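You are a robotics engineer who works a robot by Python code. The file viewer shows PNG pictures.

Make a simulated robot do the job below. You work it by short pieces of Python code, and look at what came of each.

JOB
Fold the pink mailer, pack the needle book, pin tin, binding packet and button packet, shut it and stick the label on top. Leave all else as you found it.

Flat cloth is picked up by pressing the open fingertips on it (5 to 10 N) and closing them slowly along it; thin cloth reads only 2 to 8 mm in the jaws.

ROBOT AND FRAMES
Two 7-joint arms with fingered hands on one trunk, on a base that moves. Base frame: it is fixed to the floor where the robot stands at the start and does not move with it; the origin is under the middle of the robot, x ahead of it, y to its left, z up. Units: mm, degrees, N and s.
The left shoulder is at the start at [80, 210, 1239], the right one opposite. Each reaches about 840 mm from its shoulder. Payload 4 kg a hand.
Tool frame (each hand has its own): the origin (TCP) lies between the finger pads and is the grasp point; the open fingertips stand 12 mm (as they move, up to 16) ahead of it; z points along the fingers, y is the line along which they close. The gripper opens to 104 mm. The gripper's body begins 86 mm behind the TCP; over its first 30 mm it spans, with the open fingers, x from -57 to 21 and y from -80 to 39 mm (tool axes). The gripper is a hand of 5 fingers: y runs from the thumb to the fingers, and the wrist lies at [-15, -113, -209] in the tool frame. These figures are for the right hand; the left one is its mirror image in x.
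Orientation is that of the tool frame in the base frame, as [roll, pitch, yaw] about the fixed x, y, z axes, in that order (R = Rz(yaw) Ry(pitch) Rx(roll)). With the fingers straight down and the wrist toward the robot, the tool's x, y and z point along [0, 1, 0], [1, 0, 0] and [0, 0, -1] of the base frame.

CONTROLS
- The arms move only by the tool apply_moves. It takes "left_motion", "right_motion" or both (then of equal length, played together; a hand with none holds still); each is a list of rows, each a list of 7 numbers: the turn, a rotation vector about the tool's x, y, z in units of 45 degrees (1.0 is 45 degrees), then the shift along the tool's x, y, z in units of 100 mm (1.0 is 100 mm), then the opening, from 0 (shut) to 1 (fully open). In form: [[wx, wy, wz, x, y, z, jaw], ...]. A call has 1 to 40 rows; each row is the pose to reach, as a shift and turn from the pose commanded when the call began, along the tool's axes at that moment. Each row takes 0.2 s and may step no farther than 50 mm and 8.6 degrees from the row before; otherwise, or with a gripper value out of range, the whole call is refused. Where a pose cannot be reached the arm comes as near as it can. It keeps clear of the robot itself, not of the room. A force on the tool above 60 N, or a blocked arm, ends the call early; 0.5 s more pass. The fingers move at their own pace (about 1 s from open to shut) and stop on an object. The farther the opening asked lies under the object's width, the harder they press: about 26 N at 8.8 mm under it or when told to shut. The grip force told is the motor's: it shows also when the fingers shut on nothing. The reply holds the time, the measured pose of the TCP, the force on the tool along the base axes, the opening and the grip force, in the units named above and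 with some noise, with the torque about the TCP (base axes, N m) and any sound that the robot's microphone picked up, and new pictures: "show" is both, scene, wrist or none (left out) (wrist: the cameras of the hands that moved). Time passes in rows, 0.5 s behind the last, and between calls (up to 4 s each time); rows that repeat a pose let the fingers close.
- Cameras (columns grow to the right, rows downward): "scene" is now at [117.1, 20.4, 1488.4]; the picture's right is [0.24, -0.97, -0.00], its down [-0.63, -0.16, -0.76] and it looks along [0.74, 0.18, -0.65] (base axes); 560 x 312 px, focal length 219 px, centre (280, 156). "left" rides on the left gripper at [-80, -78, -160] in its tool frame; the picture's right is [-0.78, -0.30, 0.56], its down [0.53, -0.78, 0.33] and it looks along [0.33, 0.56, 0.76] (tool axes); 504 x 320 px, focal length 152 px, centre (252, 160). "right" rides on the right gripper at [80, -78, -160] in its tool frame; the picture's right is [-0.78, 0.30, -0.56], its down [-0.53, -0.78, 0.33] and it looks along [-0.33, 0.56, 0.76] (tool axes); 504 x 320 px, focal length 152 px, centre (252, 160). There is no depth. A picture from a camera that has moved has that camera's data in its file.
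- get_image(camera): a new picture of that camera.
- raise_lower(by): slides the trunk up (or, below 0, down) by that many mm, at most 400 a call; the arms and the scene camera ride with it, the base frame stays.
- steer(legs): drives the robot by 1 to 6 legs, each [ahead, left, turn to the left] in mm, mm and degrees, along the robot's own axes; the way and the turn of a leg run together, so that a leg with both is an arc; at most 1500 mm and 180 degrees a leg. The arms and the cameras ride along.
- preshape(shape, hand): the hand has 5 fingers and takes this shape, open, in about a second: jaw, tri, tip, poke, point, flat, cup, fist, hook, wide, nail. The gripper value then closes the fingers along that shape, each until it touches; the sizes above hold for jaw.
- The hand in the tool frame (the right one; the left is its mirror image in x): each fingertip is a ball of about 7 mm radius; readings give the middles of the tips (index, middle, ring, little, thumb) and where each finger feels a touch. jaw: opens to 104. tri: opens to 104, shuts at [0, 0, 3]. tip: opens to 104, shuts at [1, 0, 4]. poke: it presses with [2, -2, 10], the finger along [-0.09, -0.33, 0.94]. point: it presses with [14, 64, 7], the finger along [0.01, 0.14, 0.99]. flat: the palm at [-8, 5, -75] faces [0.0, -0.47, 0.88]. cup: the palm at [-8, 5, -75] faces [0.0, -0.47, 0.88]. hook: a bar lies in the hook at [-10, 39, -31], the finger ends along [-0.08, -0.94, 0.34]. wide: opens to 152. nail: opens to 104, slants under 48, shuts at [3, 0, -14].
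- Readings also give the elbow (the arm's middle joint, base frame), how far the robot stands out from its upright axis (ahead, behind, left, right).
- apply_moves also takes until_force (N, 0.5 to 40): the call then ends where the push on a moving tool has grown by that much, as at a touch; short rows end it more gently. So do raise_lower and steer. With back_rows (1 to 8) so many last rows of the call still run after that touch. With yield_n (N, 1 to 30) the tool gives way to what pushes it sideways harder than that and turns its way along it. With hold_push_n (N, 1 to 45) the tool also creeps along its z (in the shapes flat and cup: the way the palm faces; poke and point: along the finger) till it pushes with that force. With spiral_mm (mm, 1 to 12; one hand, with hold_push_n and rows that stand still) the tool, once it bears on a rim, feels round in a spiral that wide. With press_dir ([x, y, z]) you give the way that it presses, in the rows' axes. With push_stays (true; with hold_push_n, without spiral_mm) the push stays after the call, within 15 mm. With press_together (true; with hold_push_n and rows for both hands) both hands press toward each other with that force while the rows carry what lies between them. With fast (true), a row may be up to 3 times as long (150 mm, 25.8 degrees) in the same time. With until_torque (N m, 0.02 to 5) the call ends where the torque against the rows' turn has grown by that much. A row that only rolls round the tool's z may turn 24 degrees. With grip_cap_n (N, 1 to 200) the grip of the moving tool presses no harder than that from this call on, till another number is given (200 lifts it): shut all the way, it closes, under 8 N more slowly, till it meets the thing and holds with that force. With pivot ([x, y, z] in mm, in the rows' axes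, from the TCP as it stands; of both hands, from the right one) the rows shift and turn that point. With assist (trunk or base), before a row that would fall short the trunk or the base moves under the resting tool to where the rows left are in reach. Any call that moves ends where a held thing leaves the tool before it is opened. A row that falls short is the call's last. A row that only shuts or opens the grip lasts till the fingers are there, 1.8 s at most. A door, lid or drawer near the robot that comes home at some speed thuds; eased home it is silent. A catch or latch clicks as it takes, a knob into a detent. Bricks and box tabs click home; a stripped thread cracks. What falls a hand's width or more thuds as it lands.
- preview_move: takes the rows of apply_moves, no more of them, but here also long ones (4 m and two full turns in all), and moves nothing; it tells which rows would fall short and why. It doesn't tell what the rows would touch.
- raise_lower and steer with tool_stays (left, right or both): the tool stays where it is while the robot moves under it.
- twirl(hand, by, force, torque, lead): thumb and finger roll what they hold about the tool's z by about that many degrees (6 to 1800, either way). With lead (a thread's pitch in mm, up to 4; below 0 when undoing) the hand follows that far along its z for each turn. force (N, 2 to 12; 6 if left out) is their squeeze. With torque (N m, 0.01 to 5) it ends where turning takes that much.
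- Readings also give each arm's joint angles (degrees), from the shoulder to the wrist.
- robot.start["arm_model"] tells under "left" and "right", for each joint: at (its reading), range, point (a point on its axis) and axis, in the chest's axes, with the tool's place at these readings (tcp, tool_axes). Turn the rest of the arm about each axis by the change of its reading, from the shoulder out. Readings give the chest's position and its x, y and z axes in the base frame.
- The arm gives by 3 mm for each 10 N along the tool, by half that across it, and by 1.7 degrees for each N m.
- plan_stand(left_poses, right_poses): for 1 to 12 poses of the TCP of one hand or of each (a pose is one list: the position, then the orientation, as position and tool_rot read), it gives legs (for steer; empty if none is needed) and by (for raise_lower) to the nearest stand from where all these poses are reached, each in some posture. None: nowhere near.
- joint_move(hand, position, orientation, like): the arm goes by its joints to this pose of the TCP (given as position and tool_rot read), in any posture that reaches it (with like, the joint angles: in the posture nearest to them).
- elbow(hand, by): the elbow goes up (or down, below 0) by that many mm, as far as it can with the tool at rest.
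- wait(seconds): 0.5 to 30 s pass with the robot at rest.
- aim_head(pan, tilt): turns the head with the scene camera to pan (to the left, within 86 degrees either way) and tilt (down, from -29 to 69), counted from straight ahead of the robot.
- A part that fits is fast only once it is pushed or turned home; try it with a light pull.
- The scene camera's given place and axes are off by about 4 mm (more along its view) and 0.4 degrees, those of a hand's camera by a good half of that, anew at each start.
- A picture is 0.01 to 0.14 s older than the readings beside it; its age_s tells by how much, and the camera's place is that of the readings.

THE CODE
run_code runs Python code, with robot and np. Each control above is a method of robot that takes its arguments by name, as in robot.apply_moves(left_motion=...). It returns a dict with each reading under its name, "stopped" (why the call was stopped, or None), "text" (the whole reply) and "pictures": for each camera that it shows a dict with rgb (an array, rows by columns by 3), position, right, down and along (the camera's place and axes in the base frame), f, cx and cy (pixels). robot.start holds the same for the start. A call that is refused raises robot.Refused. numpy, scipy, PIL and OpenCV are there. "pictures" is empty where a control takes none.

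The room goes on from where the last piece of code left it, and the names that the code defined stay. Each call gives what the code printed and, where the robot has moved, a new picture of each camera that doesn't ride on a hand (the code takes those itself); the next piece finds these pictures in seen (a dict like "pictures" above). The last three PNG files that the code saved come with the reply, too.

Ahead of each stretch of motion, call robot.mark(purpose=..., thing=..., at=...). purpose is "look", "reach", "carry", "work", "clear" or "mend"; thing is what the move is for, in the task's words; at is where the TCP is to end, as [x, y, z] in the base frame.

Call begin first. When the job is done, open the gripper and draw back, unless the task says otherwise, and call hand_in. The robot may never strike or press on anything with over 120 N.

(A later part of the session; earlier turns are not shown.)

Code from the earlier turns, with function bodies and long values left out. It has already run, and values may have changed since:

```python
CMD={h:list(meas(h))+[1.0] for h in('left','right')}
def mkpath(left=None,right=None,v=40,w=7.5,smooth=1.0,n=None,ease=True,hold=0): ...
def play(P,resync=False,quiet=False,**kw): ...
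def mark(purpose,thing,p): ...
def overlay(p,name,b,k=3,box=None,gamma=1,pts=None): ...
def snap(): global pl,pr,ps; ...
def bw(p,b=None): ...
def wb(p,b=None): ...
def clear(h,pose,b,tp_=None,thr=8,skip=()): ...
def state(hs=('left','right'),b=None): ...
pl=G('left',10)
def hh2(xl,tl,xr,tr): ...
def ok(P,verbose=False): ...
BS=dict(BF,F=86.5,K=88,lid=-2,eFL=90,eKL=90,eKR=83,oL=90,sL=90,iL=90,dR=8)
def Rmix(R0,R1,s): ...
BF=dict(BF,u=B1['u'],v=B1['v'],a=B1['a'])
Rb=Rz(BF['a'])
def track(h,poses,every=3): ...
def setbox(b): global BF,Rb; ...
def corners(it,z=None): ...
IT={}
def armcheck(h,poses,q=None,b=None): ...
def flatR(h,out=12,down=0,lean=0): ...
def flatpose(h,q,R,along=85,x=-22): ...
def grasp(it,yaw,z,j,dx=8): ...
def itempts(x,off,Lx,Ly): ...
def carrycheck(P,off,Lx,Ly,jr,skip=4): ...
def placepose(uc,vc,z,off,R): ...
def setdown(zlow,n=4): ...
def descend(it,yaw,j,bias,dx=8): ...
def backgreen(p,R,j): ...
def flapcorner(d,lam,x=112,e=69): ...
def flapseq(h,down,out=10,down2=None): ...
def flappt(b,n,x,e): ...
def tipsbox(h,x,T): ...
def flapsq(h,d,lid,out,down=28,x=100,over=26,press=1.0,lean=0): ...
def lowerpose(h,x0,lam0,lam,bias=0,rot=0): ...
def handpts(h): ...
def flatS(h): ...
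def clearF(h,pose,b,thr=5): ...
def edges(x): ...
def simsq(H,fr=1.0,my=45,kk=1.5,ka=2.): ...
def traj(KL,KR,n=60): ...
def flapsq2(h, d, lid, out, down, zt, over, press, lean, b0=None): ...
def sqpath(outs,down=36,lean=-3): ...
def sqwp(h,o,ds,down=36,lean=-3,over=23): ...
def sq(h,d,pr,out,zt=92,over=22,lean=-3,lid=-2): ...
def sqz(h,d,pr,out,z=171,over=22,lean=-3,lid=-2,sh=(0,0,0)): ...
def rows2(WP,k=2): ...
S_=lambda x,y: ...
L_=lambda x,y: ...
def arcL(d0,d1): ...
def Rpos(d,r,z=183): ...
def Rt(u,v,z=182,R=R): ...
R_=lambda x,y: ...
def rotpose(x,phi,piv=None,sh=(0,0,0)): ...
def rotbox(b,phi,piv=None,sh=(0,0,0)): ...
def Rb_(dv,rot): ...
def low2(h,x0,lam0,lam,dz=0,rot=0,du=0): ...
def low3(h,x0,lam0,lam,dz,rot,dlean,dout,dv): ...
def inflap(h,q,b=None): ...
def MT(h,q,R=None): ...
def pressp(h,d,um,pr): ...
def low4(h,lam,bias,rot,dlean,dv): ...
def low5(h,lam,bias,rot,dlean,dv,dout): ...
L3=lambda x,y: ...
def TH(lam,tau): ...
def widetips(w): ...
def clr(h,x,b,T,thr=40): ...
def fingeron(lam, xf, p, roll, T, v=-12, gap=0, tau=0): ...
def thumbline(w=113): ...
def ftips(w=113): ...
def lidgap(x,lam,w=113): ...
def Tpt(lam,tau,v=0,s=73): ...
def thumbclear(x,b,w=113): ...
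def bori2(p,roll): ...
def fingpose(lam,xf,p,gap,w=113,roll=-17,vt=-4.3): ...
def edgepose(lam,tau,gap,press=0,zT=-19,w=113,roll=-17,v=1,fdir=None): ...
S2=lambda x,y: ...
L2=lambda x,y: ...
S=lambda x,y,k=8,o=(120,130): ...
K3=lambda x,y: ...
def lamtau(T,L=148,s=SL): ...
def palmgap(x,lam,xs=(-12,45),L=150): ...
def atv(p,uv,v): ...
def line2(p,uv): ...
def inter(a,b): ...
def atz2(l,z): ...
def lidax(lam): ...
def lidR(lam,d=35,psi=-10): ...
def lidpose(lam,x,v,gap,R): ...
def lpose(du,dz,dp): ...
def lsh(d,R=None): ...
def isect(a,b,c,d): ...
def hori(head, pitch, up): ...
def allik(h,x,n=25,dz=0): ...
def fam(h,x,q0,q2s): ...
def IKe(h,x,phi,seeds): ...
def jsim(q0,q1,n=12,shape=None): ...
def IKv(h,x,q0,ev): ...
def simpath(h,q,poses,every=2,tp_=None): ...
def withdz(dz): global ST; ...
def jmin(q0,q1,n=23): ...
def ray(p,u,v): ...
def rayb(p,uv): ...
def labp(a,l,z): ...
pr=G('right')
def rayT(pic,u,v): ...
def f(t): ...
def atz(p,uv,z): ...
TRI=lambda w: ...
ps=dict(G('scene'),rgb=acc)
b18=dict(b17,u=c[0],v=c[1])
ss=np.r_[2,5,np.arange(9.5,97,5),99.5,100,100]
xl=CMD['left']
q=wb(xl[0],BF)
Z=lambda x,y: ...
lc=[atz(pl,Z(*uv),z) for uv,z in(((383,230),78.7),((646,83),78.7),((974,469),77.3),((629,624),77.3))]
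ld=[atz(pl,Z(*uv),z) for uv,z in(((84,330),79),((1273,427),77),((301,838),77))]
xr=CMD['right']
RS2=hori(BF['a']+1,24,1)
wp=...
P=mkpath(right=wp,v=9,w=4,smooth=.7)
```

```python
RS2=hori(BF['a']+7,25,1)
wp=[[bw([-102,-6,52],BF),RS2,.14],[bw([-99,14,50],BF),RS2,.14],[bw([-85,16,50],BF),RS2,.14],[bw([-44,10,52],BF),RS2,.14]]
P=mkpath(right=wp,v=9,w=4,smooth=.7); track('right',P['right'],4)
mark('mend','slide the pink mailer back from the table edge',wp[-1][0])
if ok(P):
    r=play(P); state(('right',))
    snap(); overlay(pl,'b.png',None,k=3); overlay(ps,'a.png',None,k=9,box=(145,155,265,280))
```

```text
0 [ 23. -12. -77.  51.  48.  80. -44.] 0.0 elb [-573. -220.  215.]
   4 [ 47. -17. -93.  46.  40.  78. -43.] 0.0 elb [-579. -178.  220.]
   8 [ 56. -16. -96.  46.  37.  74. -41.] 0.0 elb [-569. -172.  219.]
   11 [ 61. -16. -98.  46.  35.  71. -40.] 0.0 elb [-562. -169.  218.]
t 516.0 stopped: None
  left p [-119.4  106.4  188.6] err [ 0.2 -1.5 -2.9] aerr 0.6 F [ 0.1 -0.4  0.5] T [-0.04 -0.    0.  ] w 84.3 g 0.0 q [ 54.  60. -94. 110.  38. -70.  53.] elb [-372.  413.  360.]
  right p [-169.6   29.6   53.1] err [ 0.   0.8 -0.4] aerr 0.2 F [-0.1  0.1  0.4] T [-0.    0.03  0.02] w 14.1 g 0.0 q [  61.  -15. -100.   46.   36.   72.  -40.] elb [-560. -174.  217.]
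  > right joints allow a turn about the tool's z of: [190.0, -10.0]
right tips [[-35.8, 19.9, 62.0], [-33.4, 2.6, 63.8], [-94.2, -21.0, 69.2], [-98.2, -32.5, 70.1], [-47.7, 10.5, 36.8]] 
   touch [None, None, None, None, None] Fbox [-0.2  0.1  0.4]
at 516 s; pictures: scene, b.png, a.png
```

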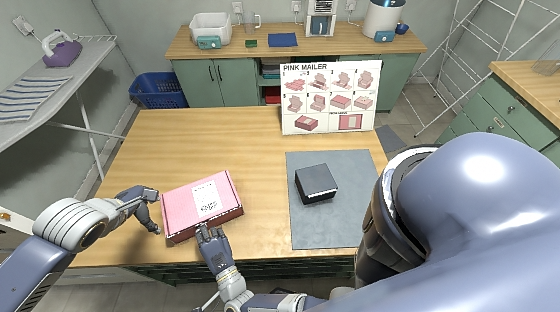

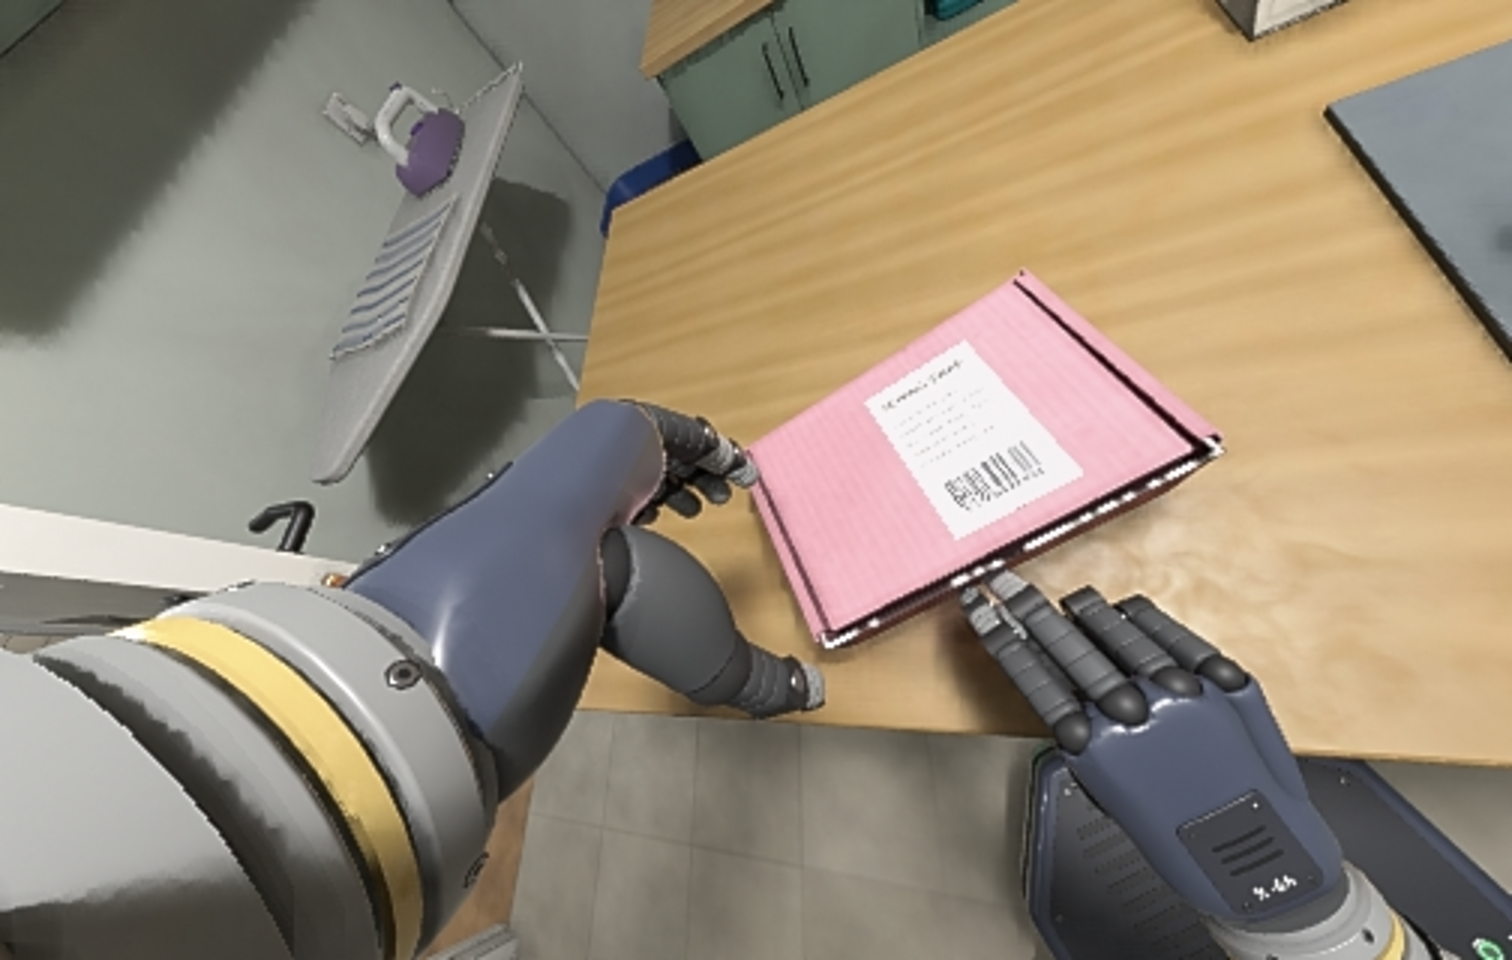

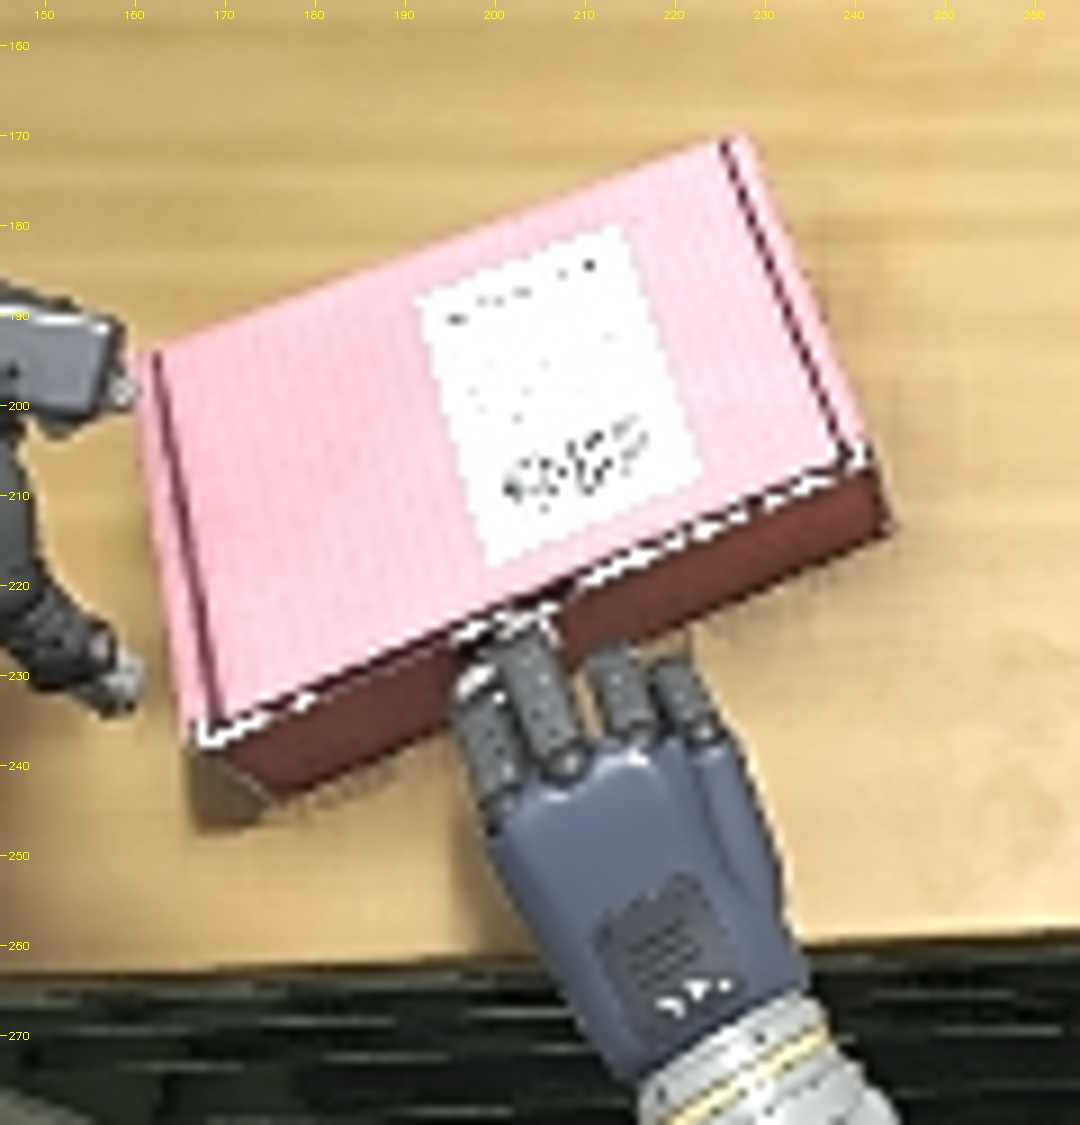

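```python
c=bw([54,-3,0],BF); b19=dict(b18,u=c[0],v=c[1]); setbox(b19)
xr=CMD['right']; xl=CMD['left']
RE=hori(BF['a']+10,22,1)
wr=[[xr[0]+Rb@np.array([-28,-4,16]),xr[1],.2],[bw([-150,-45,135],BF),RE,.6],[bw([-165,-85,200],BF),RE,1.]]
wl=[[xl[0]+np.array([-35,45,55]),xl[1],1.0]]
P=mkpath(right=wr,left=wl,v=24,w=5,smooth=.9); print(len(P['right']))
for a,b in list(zip(P['left'],P['right']))[::2]: print(wb(b[0],BF).round(),clear('right',b,dict(BS,lid=90.5),TRI(b[2]*104),25),hh2(a,widetips(a[2]*152),b,TRI(b[2]*104))[0])
track('right',P['right'],4)
mark('clear','pink mailer',wr[-1][0])
if ok(P):
    r=play(P)
    snap(); overlay(pl,'b.png',None,k=3); overlay(pr,'c.png',None,k=3); overlay(ps,'a.png',None,k=3,pts=list(corners(IT['disp'])))
```

```text
10
[-107.   12.   57.] {'index>front': 21, 'indextip>front': 12, 'middle>front': 19, 'middletip>front': 10, 'thumbtip>front': 23, 'indextip>lid': 24, 'middletip>lid': 22, 'indextip>tuck': 21, 'middletip>tuck': 19} 105
[-132.   -4.   84.] {} 114
[-144.  -32.  118.] {} 137
[-155.  -57.  155.] {} 164
[-163.  -80.  191.] {} 193
   0 [ 54. -14. -97.  48.  40.  72. -42.] 0.0 elb [-564. -181.  217.]
   4 [  8. -24. -47.  73.  31.  64. -43.] 0.0 elb [-639. -224.  239.]
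   8 [ -4. -37. -32.  96.  26.  55. -42.] 0.0 elb [-700. -252.  280.]
   9 [ -5. -39. -31.  98.  25.  54. -42.] 0.0 elb [-706. -256.  285.]
t 518.5 stopped: None
  left p [-155.1  151.7  245. ] err [-0.5 -1.1 -1.5] aerr 0.6 F [-0.8  0.  -0.9] T [ 0.    0.   -0.02] w 151.9 g 0.0 q [ 65.  66. -89. 121.  49. -74.  49.] elb [-407.  448.  385.]
  right p [-248.   -58.3  201.1] err [ 1.   1.1 -0.4] aerr 0.2 F [-0.5  0.2 -0.1] T [ 0.01 -0.01  0.  ] w 97.8 g 0.0 q [-10. -37. -30.  98.  30.  55. -46.] elb [-695. -273.  280.]
  > left joints allow a turn about the tool's z of: [210.0, -120.0]
  > right joints allow a turn about the tool's z of: [90.0, -230.0]
at 519 s; pictures: scene, b.png, c.png, a.png
```

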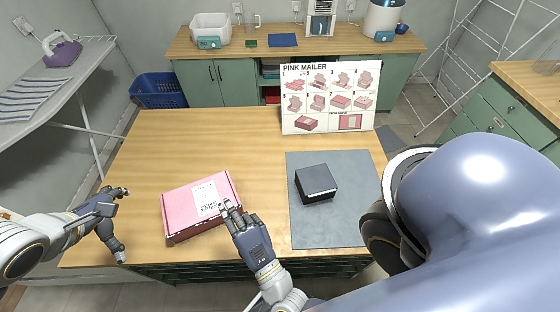

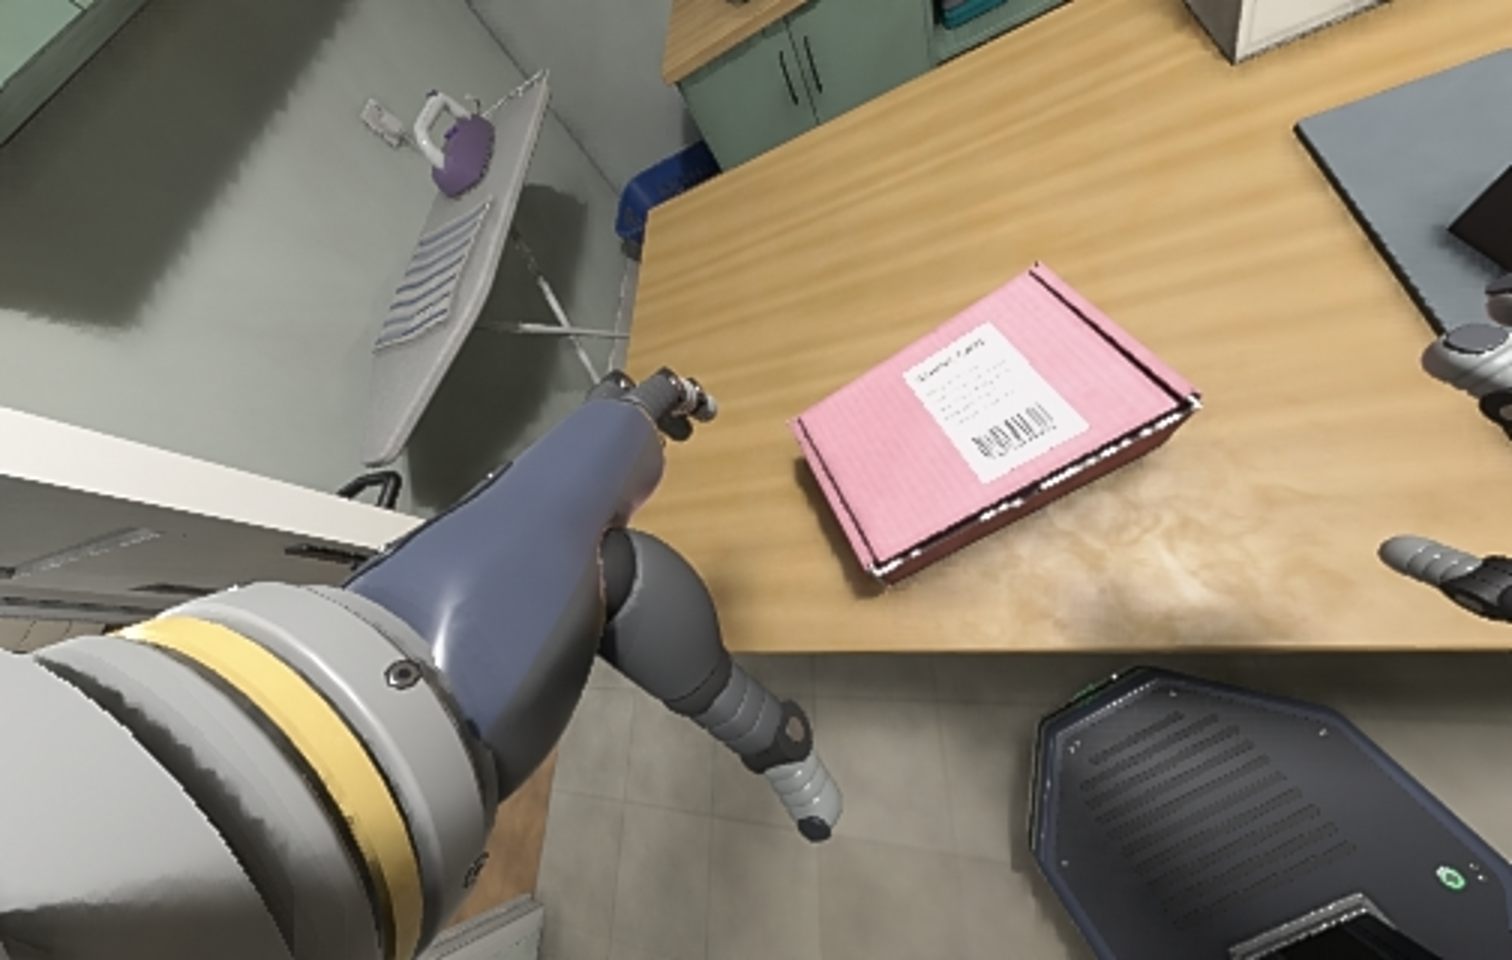

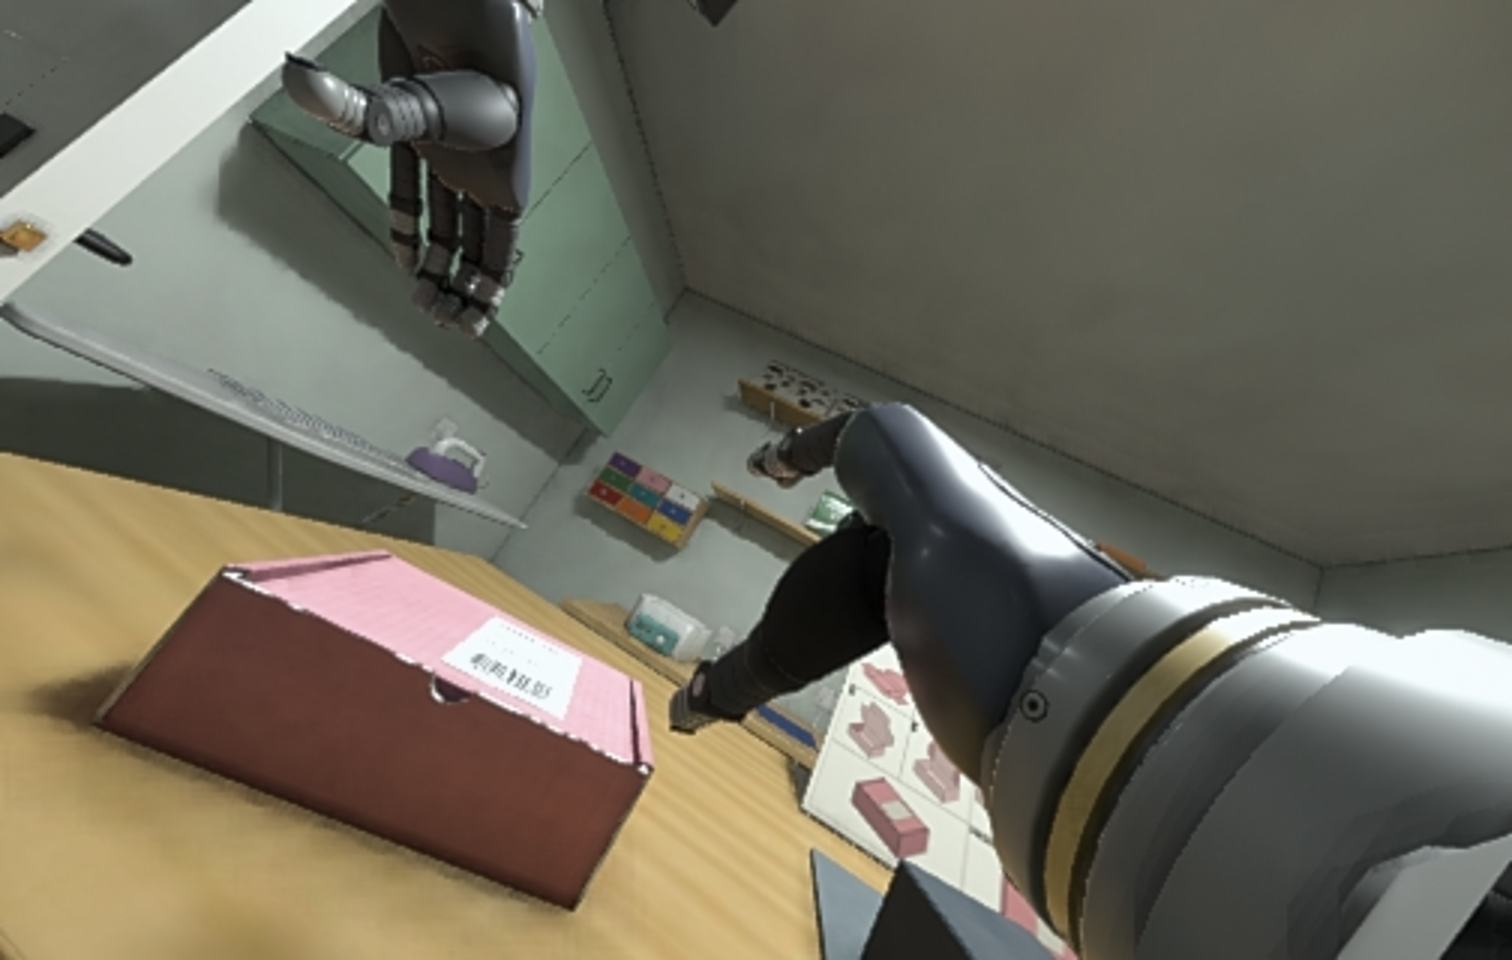

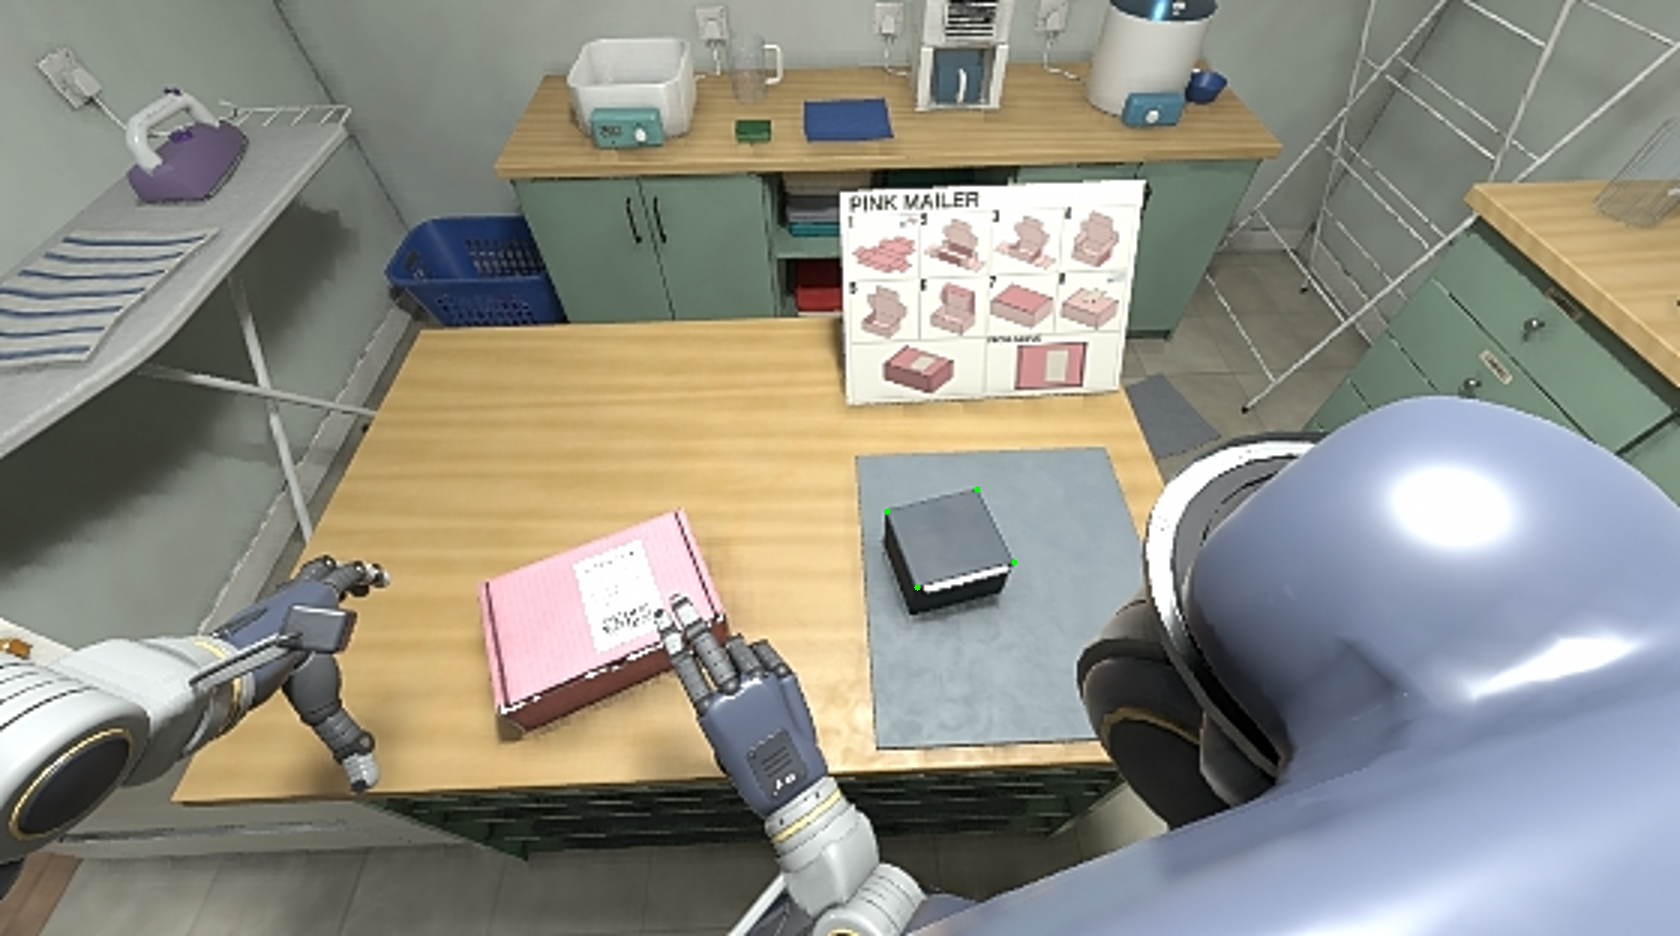

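Request:
hand_in()

```text
Handed in.
```

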